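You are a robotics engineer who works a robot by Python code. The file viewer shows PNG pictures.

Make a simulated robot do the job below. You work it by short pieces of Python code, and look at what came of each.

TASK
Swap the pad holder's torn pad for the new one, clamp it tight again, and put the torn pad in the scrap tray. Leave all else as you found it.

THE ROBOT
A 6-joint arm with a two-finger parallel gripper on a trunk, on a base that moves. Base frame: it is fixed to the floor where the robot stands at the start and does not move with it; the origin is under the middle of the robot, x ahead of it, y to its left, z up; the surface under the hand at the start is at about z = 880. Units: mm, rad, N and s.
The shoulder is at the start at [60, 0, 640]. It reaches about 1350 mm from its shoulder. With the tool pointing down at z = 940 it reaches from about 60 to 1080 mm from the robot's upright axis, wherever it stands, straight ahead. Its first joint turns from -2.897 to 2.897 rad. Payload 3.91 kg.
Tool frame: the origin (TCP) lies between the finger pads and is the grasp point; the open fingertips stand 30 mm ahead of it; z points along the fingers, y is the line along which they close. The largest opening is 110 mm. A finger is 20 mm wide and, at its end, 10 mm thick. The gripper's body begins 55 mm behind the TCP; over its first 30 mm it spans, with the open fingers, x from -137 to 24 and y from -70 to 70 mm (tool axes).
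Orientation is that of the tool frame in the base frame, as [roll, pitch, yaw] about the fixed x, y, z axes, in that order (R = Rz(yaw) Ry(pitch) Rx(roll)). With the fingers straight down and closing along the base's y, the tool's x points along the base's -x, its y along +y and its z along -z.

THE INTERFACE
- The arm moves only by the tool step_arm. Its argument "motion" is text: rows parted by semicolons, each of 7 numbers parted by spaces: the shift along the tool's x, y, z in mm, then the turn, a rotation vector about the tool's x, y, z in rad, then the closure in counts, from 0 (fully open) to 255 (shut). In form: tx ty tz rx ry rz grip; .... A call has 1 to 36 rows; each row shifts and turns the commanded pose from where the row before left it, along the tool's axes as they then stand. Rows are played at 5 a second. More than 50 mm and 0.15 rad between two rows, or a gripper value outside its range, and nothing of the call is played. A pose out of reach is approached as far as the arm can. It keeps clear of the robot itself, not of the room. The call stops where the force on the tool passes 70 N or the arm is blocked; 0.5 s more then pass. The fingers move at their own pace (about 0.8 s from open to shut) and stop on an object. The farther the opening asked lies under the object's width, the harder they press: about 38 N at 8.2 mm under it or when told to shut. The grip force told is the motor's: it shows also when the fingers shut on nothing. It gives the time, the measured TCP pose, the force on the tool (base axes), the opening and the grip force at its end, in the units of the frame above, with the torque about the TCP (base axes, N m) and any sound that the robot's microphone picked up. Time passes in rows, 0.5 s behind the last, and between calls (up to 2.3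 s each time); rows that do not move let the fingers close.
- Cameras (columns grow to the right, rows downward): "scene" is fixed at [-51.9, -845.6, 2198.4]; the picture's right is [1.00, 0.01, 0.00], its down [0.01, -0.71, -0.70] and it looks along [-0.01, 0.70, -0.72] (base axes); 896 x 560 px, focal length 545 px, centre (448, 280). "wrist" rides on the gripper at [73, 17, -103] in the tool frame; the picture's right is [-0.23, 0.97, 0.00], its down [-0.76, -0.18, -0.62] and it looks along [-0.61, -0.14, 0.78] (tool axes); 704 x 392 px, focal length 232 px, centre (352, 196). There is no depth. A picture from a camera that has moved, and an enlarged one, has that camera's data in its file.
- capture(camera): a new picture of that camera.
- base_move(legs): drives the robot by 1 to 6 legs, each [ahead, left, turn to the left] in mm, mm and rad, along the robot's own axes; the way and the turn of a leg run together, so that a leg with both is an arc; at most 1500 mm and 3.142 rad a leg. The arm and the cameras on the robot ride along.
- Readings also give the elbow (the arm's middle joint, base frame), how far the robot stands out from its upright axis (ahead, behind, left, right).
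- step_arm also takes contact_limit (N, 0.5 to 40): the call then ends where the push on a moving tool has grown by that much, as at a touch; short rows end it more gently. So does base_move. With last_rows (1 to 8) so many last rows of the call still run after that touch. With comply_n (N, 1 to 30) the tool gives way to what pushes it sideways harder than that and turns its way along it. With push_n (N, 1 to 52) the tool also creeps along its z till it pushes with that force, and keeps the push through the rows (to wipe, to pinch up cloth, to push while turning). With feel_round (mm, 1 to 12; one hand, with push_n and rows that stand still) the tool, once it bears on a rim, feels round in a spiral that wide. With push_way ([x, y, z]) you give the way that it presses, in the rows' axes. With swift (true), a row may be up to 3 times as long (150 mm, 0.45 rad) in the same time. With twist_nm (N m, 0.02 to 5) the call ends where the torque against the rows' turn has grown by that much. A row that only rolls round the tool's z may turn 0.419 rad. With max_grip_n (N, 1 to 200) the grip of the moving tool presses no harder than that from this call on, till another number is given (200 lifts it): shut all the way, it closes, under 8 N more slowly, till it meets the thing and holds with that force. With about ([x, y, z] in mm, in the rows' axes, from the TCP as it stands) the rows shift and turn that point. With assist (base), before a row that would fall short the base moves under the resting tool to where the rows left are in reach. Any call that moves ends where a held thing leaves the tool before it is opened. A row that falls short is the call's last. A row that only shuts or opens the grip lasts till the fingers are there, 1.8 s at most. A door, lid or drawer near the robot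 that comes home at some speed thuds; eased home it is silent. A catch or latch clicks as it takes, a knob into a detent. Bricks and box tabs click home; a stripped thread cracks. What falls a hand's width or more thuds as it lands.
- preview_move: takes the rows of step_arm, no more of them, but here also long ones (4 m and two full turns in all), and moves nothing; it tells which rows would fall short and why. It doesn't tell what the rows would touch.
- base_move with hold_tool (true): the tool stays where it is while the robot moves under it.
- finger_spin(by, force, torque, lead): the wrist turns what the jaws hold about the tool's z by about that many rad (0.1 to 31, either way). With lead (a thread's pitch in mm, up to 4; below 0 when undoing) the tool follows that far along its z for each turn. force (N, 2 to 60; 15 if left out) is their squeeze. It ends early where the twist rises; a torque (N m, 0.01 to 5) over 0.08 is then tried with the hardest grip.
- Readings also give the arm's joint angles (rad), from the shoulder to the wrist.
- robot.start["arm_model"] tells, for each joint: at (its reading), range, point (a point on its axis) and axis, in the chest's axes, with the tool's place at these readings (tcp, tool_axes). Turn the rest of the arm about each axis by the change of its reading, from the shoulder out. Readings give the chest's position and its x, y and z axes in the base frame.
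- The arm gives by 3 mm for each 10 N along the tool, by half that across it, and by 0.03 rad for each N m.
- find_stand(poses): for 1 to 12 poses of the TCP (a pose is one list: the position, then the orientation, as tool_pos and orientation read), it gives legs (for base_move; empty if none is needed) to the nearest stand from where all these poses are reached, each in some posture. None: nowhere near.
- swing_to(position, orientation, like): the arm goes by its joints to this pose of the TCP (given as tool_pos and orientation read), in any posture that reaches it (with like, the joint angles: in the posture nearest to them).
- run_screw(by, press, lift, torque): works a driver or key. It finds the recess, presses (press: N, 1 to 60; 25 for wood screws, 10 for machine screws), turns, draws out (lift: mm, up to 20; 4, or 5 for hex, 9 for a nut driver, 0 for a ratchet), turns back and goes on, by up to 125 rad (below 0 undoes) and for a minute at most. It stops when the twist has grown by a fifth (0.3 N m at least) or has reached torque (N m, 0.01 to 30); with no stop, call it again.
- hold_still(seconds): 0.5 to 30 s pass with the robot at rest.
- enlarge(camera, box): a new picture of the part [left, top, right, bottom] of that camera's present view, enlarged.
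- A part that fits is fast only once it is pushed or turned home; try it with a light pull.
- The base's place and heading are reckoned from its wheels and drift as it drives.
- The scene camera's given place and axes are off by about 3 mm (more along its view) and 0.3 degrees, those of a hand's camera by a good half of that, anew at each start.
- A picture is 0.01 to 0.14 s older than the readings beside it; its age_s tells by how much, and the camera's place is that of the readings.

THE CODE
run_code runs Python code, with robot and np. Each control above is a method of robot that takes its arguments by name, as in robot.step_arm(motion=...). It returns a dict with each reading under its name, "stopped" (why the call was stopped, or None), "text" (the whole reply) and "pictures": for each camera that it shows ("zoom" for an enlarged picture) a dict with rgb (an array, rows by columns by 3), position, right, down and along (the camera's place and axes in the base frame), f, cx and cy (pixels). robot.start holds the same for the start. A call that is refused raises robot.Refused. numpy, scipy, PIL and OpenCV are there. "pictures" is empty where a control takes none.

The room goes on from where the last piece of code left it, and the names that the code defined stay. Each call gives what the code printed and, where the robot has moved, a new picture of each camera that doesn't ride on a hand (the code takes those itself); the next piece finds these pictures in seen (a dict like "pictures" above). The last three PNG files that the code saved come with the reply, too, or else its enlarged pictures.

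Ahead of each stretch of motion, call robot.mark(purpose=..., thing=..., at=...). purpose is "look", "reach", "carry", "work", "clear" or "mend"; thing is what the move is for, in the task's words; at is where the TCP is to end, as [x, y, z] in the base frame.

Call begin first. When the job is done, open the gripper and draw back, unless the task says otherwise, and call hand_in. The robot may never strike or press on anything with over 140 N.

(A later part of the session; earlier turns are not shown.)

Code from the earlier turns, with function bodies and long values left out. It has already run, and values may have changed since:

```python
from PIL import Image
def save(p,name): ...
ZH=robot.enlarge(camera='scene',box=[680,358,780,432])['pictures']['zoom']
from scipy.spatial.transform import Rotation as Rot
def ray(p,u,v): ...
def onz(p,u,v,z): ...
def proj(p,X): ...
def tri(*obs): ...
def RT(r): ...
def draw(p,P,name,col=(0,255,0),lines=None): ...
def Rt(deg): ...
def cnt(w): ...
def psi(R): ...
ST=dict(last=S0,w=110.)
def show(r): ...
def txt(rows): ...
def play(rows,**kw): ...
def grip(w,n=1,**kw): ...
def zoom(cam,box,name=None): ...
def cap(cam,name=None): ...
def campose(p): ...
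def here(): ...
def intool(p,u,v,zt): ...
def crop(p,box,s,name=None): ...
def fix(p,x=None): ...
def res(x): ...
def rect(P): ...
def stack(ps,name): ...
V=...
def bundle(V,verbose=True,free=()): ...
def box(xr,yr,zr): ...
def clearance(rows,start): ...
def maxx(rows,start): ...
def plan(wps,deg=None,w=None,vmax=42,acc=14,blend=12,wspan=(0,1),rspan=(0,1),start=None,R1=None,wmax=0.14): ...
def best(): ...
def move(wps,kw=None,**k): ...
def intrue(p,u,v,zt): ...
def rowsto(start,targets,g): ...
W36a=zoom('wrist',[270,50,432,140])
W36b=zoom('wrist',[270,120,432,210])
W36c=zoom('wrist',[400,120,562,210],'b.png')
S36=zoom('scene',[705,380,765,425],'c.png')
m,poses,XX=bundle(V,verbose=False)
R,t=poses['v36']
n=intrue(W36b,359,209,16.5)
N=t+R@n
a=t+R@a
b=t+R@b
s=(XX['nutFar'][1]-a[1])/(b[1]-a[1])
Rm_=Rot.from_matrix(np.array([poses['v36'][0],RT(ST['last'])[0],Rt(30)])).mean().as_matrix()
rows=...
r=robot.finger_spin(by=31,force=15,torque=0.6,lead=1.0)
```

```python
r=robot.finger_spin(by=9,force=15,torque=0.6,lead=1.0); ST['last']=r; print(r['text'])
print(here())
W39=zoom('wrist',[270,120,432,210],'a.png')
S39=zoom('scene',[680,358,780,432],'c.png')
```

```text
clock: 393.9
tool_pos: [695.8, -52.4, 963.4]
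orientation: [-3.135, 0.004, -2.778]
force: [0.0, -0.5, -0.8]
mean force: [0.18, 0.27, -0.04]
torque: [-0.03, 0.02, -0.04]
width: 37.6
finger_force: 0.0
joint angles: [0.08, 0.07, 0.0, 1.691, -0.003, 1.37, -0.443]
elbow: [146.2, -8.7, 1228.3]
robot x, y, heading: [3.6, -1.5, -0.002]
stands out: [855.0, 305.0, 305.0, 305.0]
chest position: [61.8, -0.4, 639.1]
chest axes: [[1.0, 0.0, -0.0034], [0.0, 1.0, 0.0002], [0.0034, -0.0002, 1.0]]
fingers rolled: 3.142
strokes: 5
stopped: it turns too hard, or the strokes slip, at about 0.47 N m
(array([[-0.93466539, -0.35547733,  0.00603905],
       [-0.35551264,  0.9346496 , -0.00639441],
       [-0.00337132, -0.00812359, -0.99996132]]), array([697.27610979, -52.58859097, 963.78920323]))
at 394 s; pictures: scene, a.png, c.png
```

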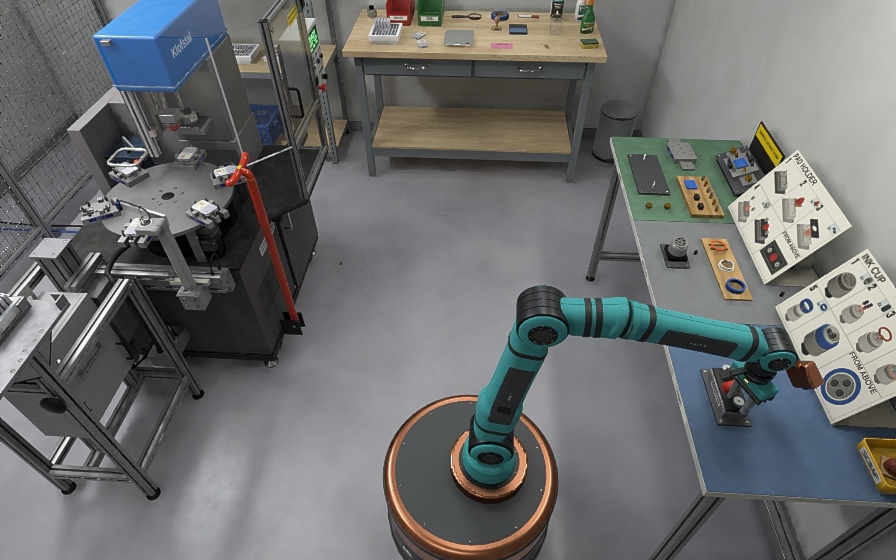

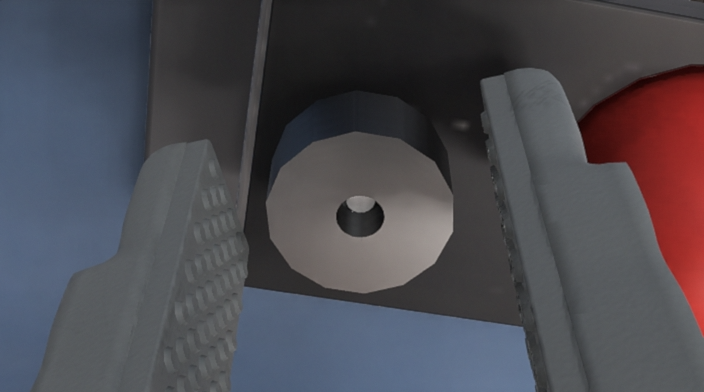

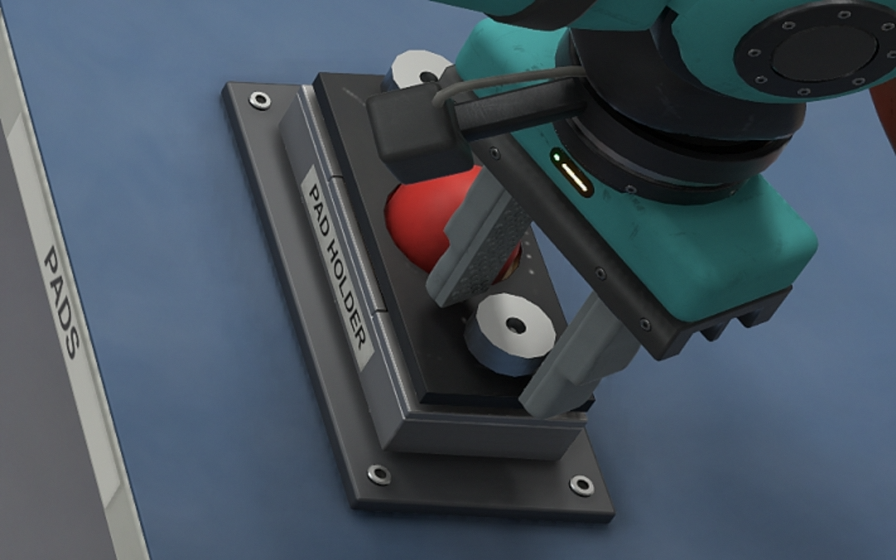

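```python
ST['w']=38
robot.mark(purpose='reach',thing='far thumb nut',at=[702.1,51.5,965.5])
t0=best()[1]
r=move([[t0[0],t0[1],1003],[702.1,51.5,1003],[702.1,51.5,965.5]],deg=42,w=42,vmax=28,acc=8,blend=7,wspan=(0.25,0.6),rspan=(0.2,0.8))
W40=zoom('wrist',[270,120,432,210],'a.png')
S40=zoom('scene',[680,358,780,432],'c.png')
```

```text
t 396.4 pos [702.6  52.9 967. ] psi 41.75 zax [ 0.0011 -0.0012 -1.    ] F [-0.4, 0.3, -0.2] T [-0.02, -0.04, 0.03] w 41.6 gf 0.0 stop None
   cam-derived [702.72  52.74 963.86] psi 41.72 [ 0.0019 -0.0044 -1.    ] aim [702.1  51.5 965.5]
at 396 s; pictures: scene, a.png, c.png
```

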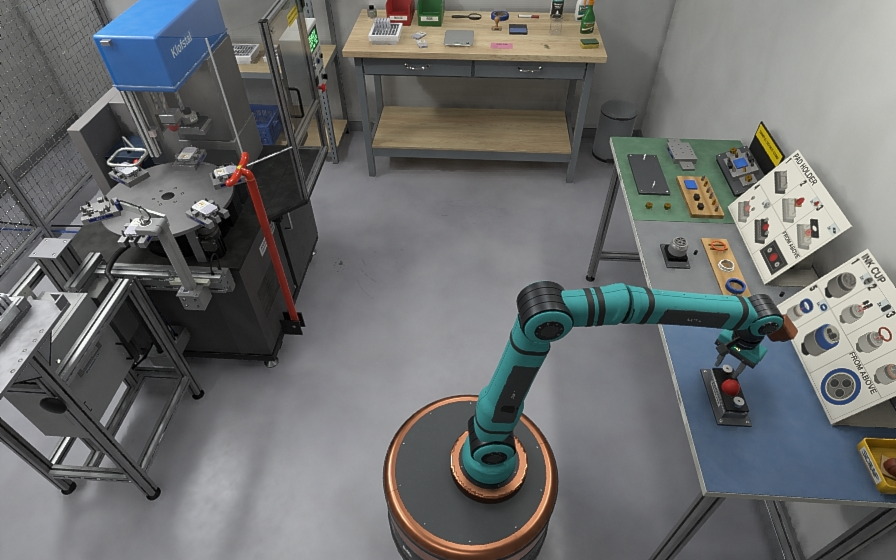

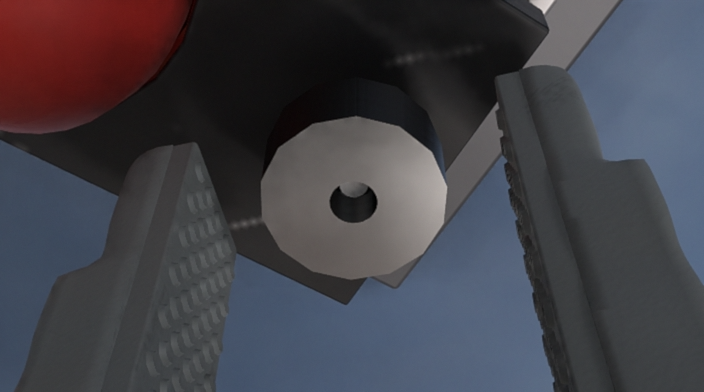

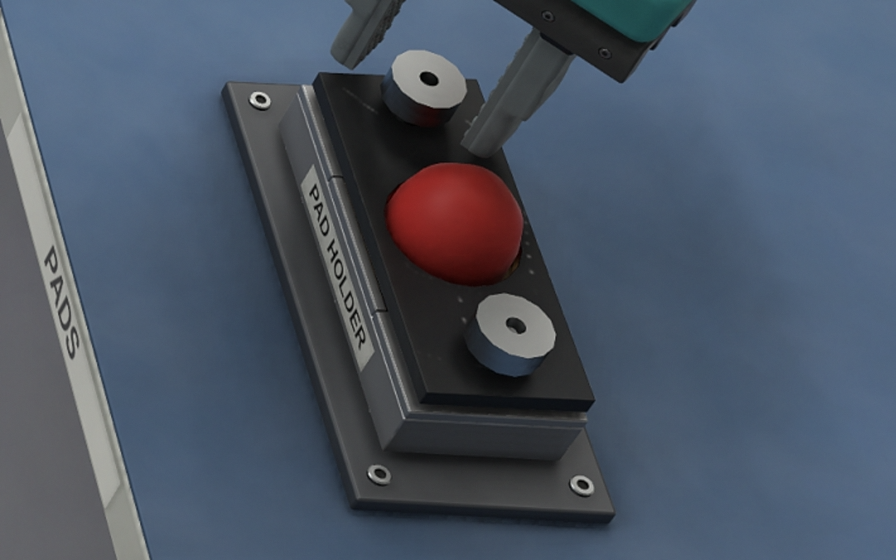

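```python
e=intrue(W40,353.5,202.5,16.5); print(e)
r=play([[e[0]*0.9,e[1]*0.9,0,0,0,0,cnt(34)]])
robot.mark(purpose='work',thing='far thumb nut',at=[702.1,51.5,965])
r=robot.finger_spin(by=9,force=15,torque=0.45,lead=1.0); ST['last']=r; print(r['text'])
print(here())
W41=zoom('wrist',[270,120,432,210],'a.png')
S41=zoom('scene',[680,358,780,432],'c.png')
```

```text
[ 1.7  -0.29 16.5 ]
t 397.2 pos [701.7  51.2 965.3] psi 41.75 zax [ 0.0011 -0.0012 -1.    ] F [0.5, 0.0, -0.2] T [-0.02, -0.01, 0.02] w 34.3 gf 0.0 stop None
clock: 424.7
tool_pos: [702.8, 52.1, 962.8]
orientation: [-3.141, -0.01, -2.979]
force: [0.5, 1.1, -0.4]
mean force: [0.19, -0.08, 0.06]
torque: [0.05, 0.0, 0.02]
width: 38.9
finger_force: 0.1
joint angles: [-0.082, 0.084, 0.0, 1.672, 0.0, 1.389, -0.084]
elbow: [157.4, 5.7, 1227.1]
robot x, y, heading: [3.6, -1.5, -0.002]
stands out: [854.0, 305.0, 305.0, 305.0]
chest position: [61.9, -0.2, 639.1]
chest axes: [[1.0, 0.0, -0.0034], [0.0, 1.0, -0.0002], [0.0034, 0.0002, 1.0]]
fingers rolled: 4.189
strokes: 6
stopped: it turns too hard, or the strokes slip, at about 0.39 N m
(array([[-9.86351943e-01, -1.64353866e-01, -9.88191016e-03],
       [-1.64337213e-01,  9.86401101e-01, -2.47976634e-03],
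       [ 1.01550862e-02, -8.21956771e-04, -9.99948098e-01]]), array([703.67577636,  52.92168307, 963.17495135]))
at 425 s; pictures: scene, a.png, c.png
```

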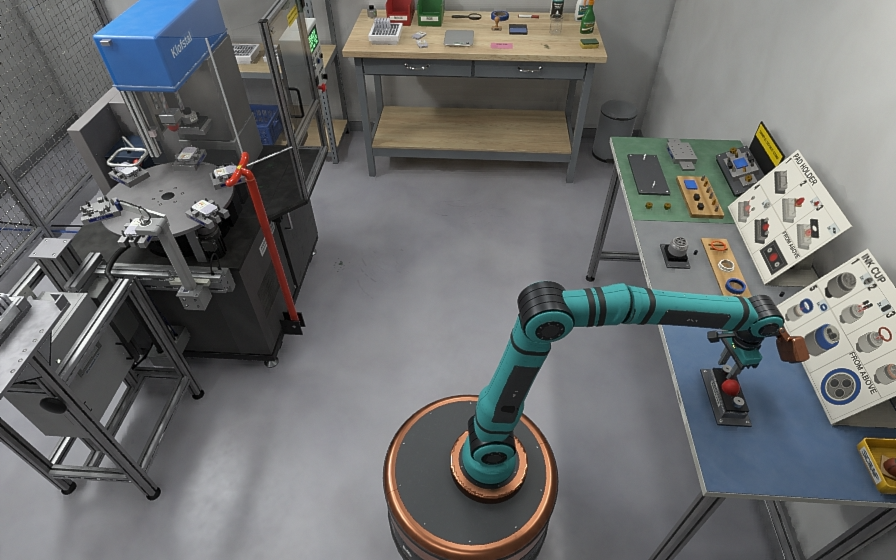

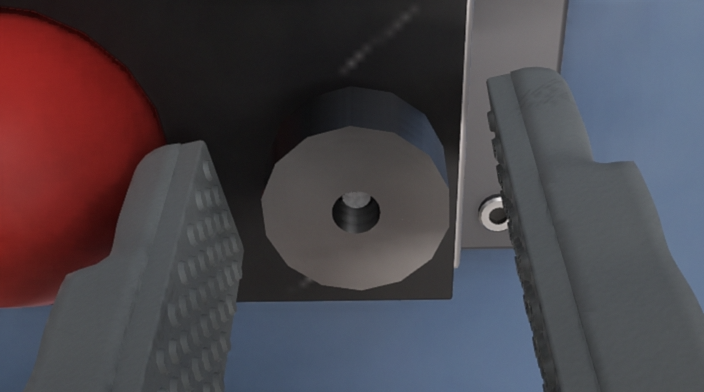

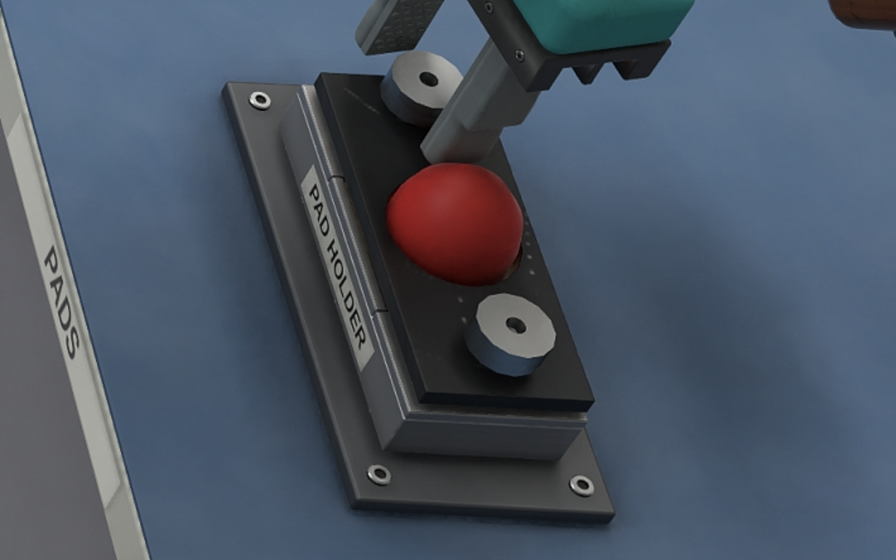

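```python
ST['w']=39
robot.mark(purpose='clear',thing='pad holder',at=[660,110,1090])
t0=best()[1]
r=move([[t0[0],t0[1],1015],[660,110,1090]],w=110,vmax=34,acc=8,blend=10,wspan=(0.35,0.95))
F1=zoom('scene',[680,358,780,432]); 
Image.fromarray(np.hstack([ZH['rgb'][:,190:640],F1['rgb'][:,190:640]])).save('a.png')
F2=zoom('scene',[800,410,896,520],'b.png')
F3=zoom('scene',[600,120,896,440],'c.png')
```

```text
t 426.9 pos [ 658.6  109.8 1089.6] psi 9.43 zax [-0.0083 -0.005  -1.    ] F [0.3, -0.7, -0.5] T [-0.01, -0.01, -0.01] w 109.7 gf 0.0 stop None
   cam-derived [ 657.85  109.06 1090.7 ] psi 9.65 [-0.0084 -0.0055 -0.9999] aim [ 660  110 1090]
at 427 s; pictures: scene, a.png, b.png, c.png
```

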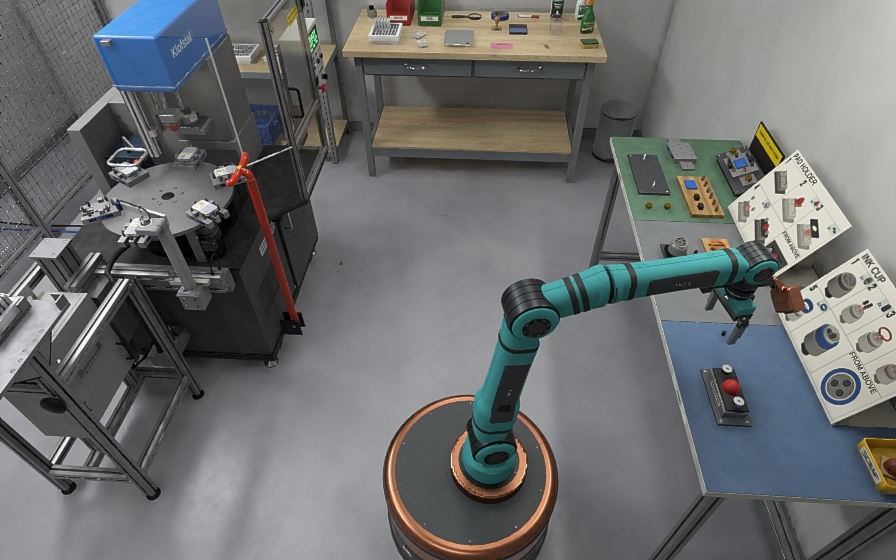

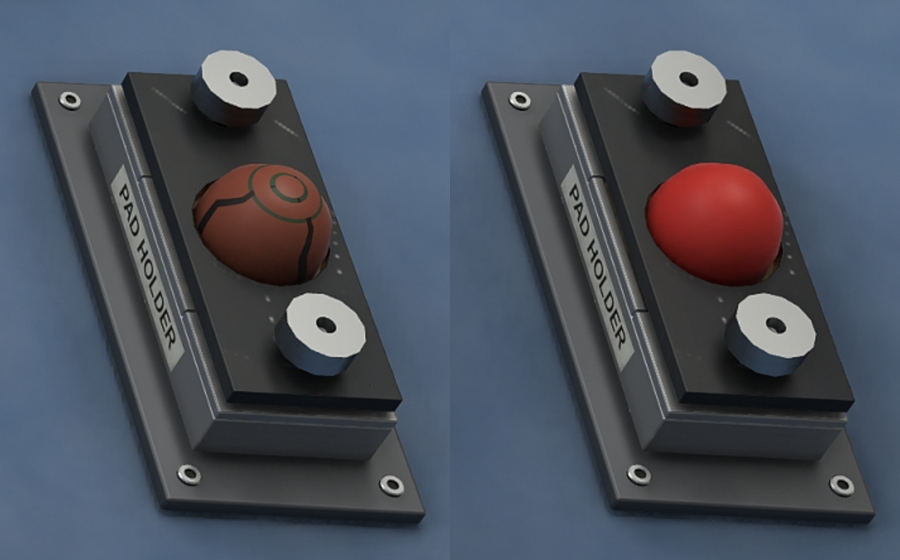

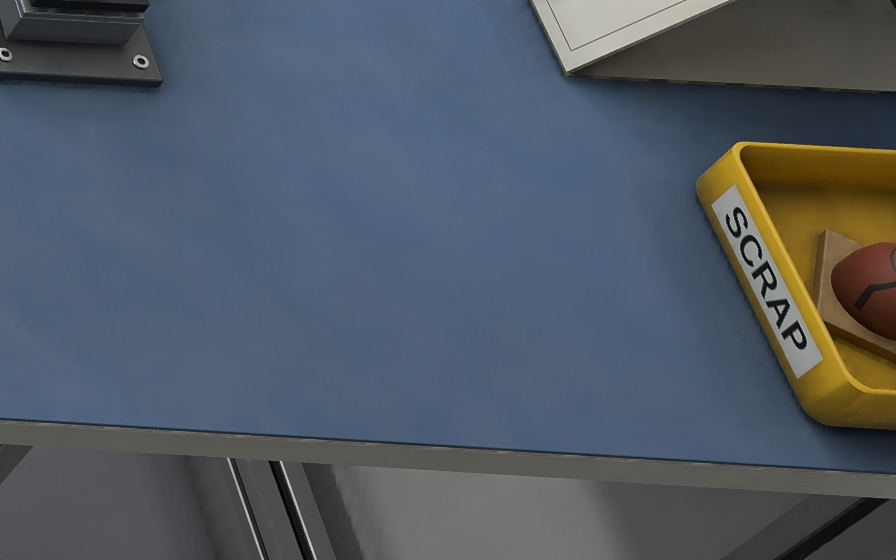

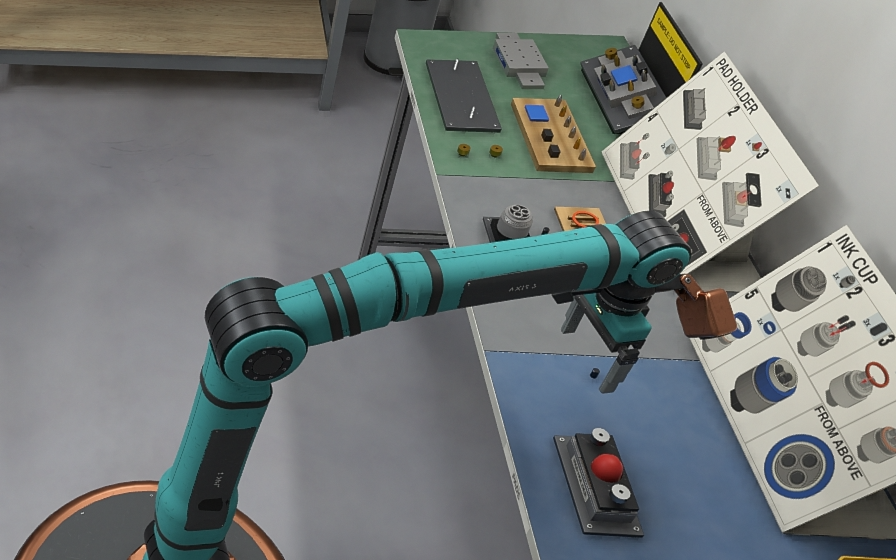

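Request:
hand_in()

```text
Handed in.
```

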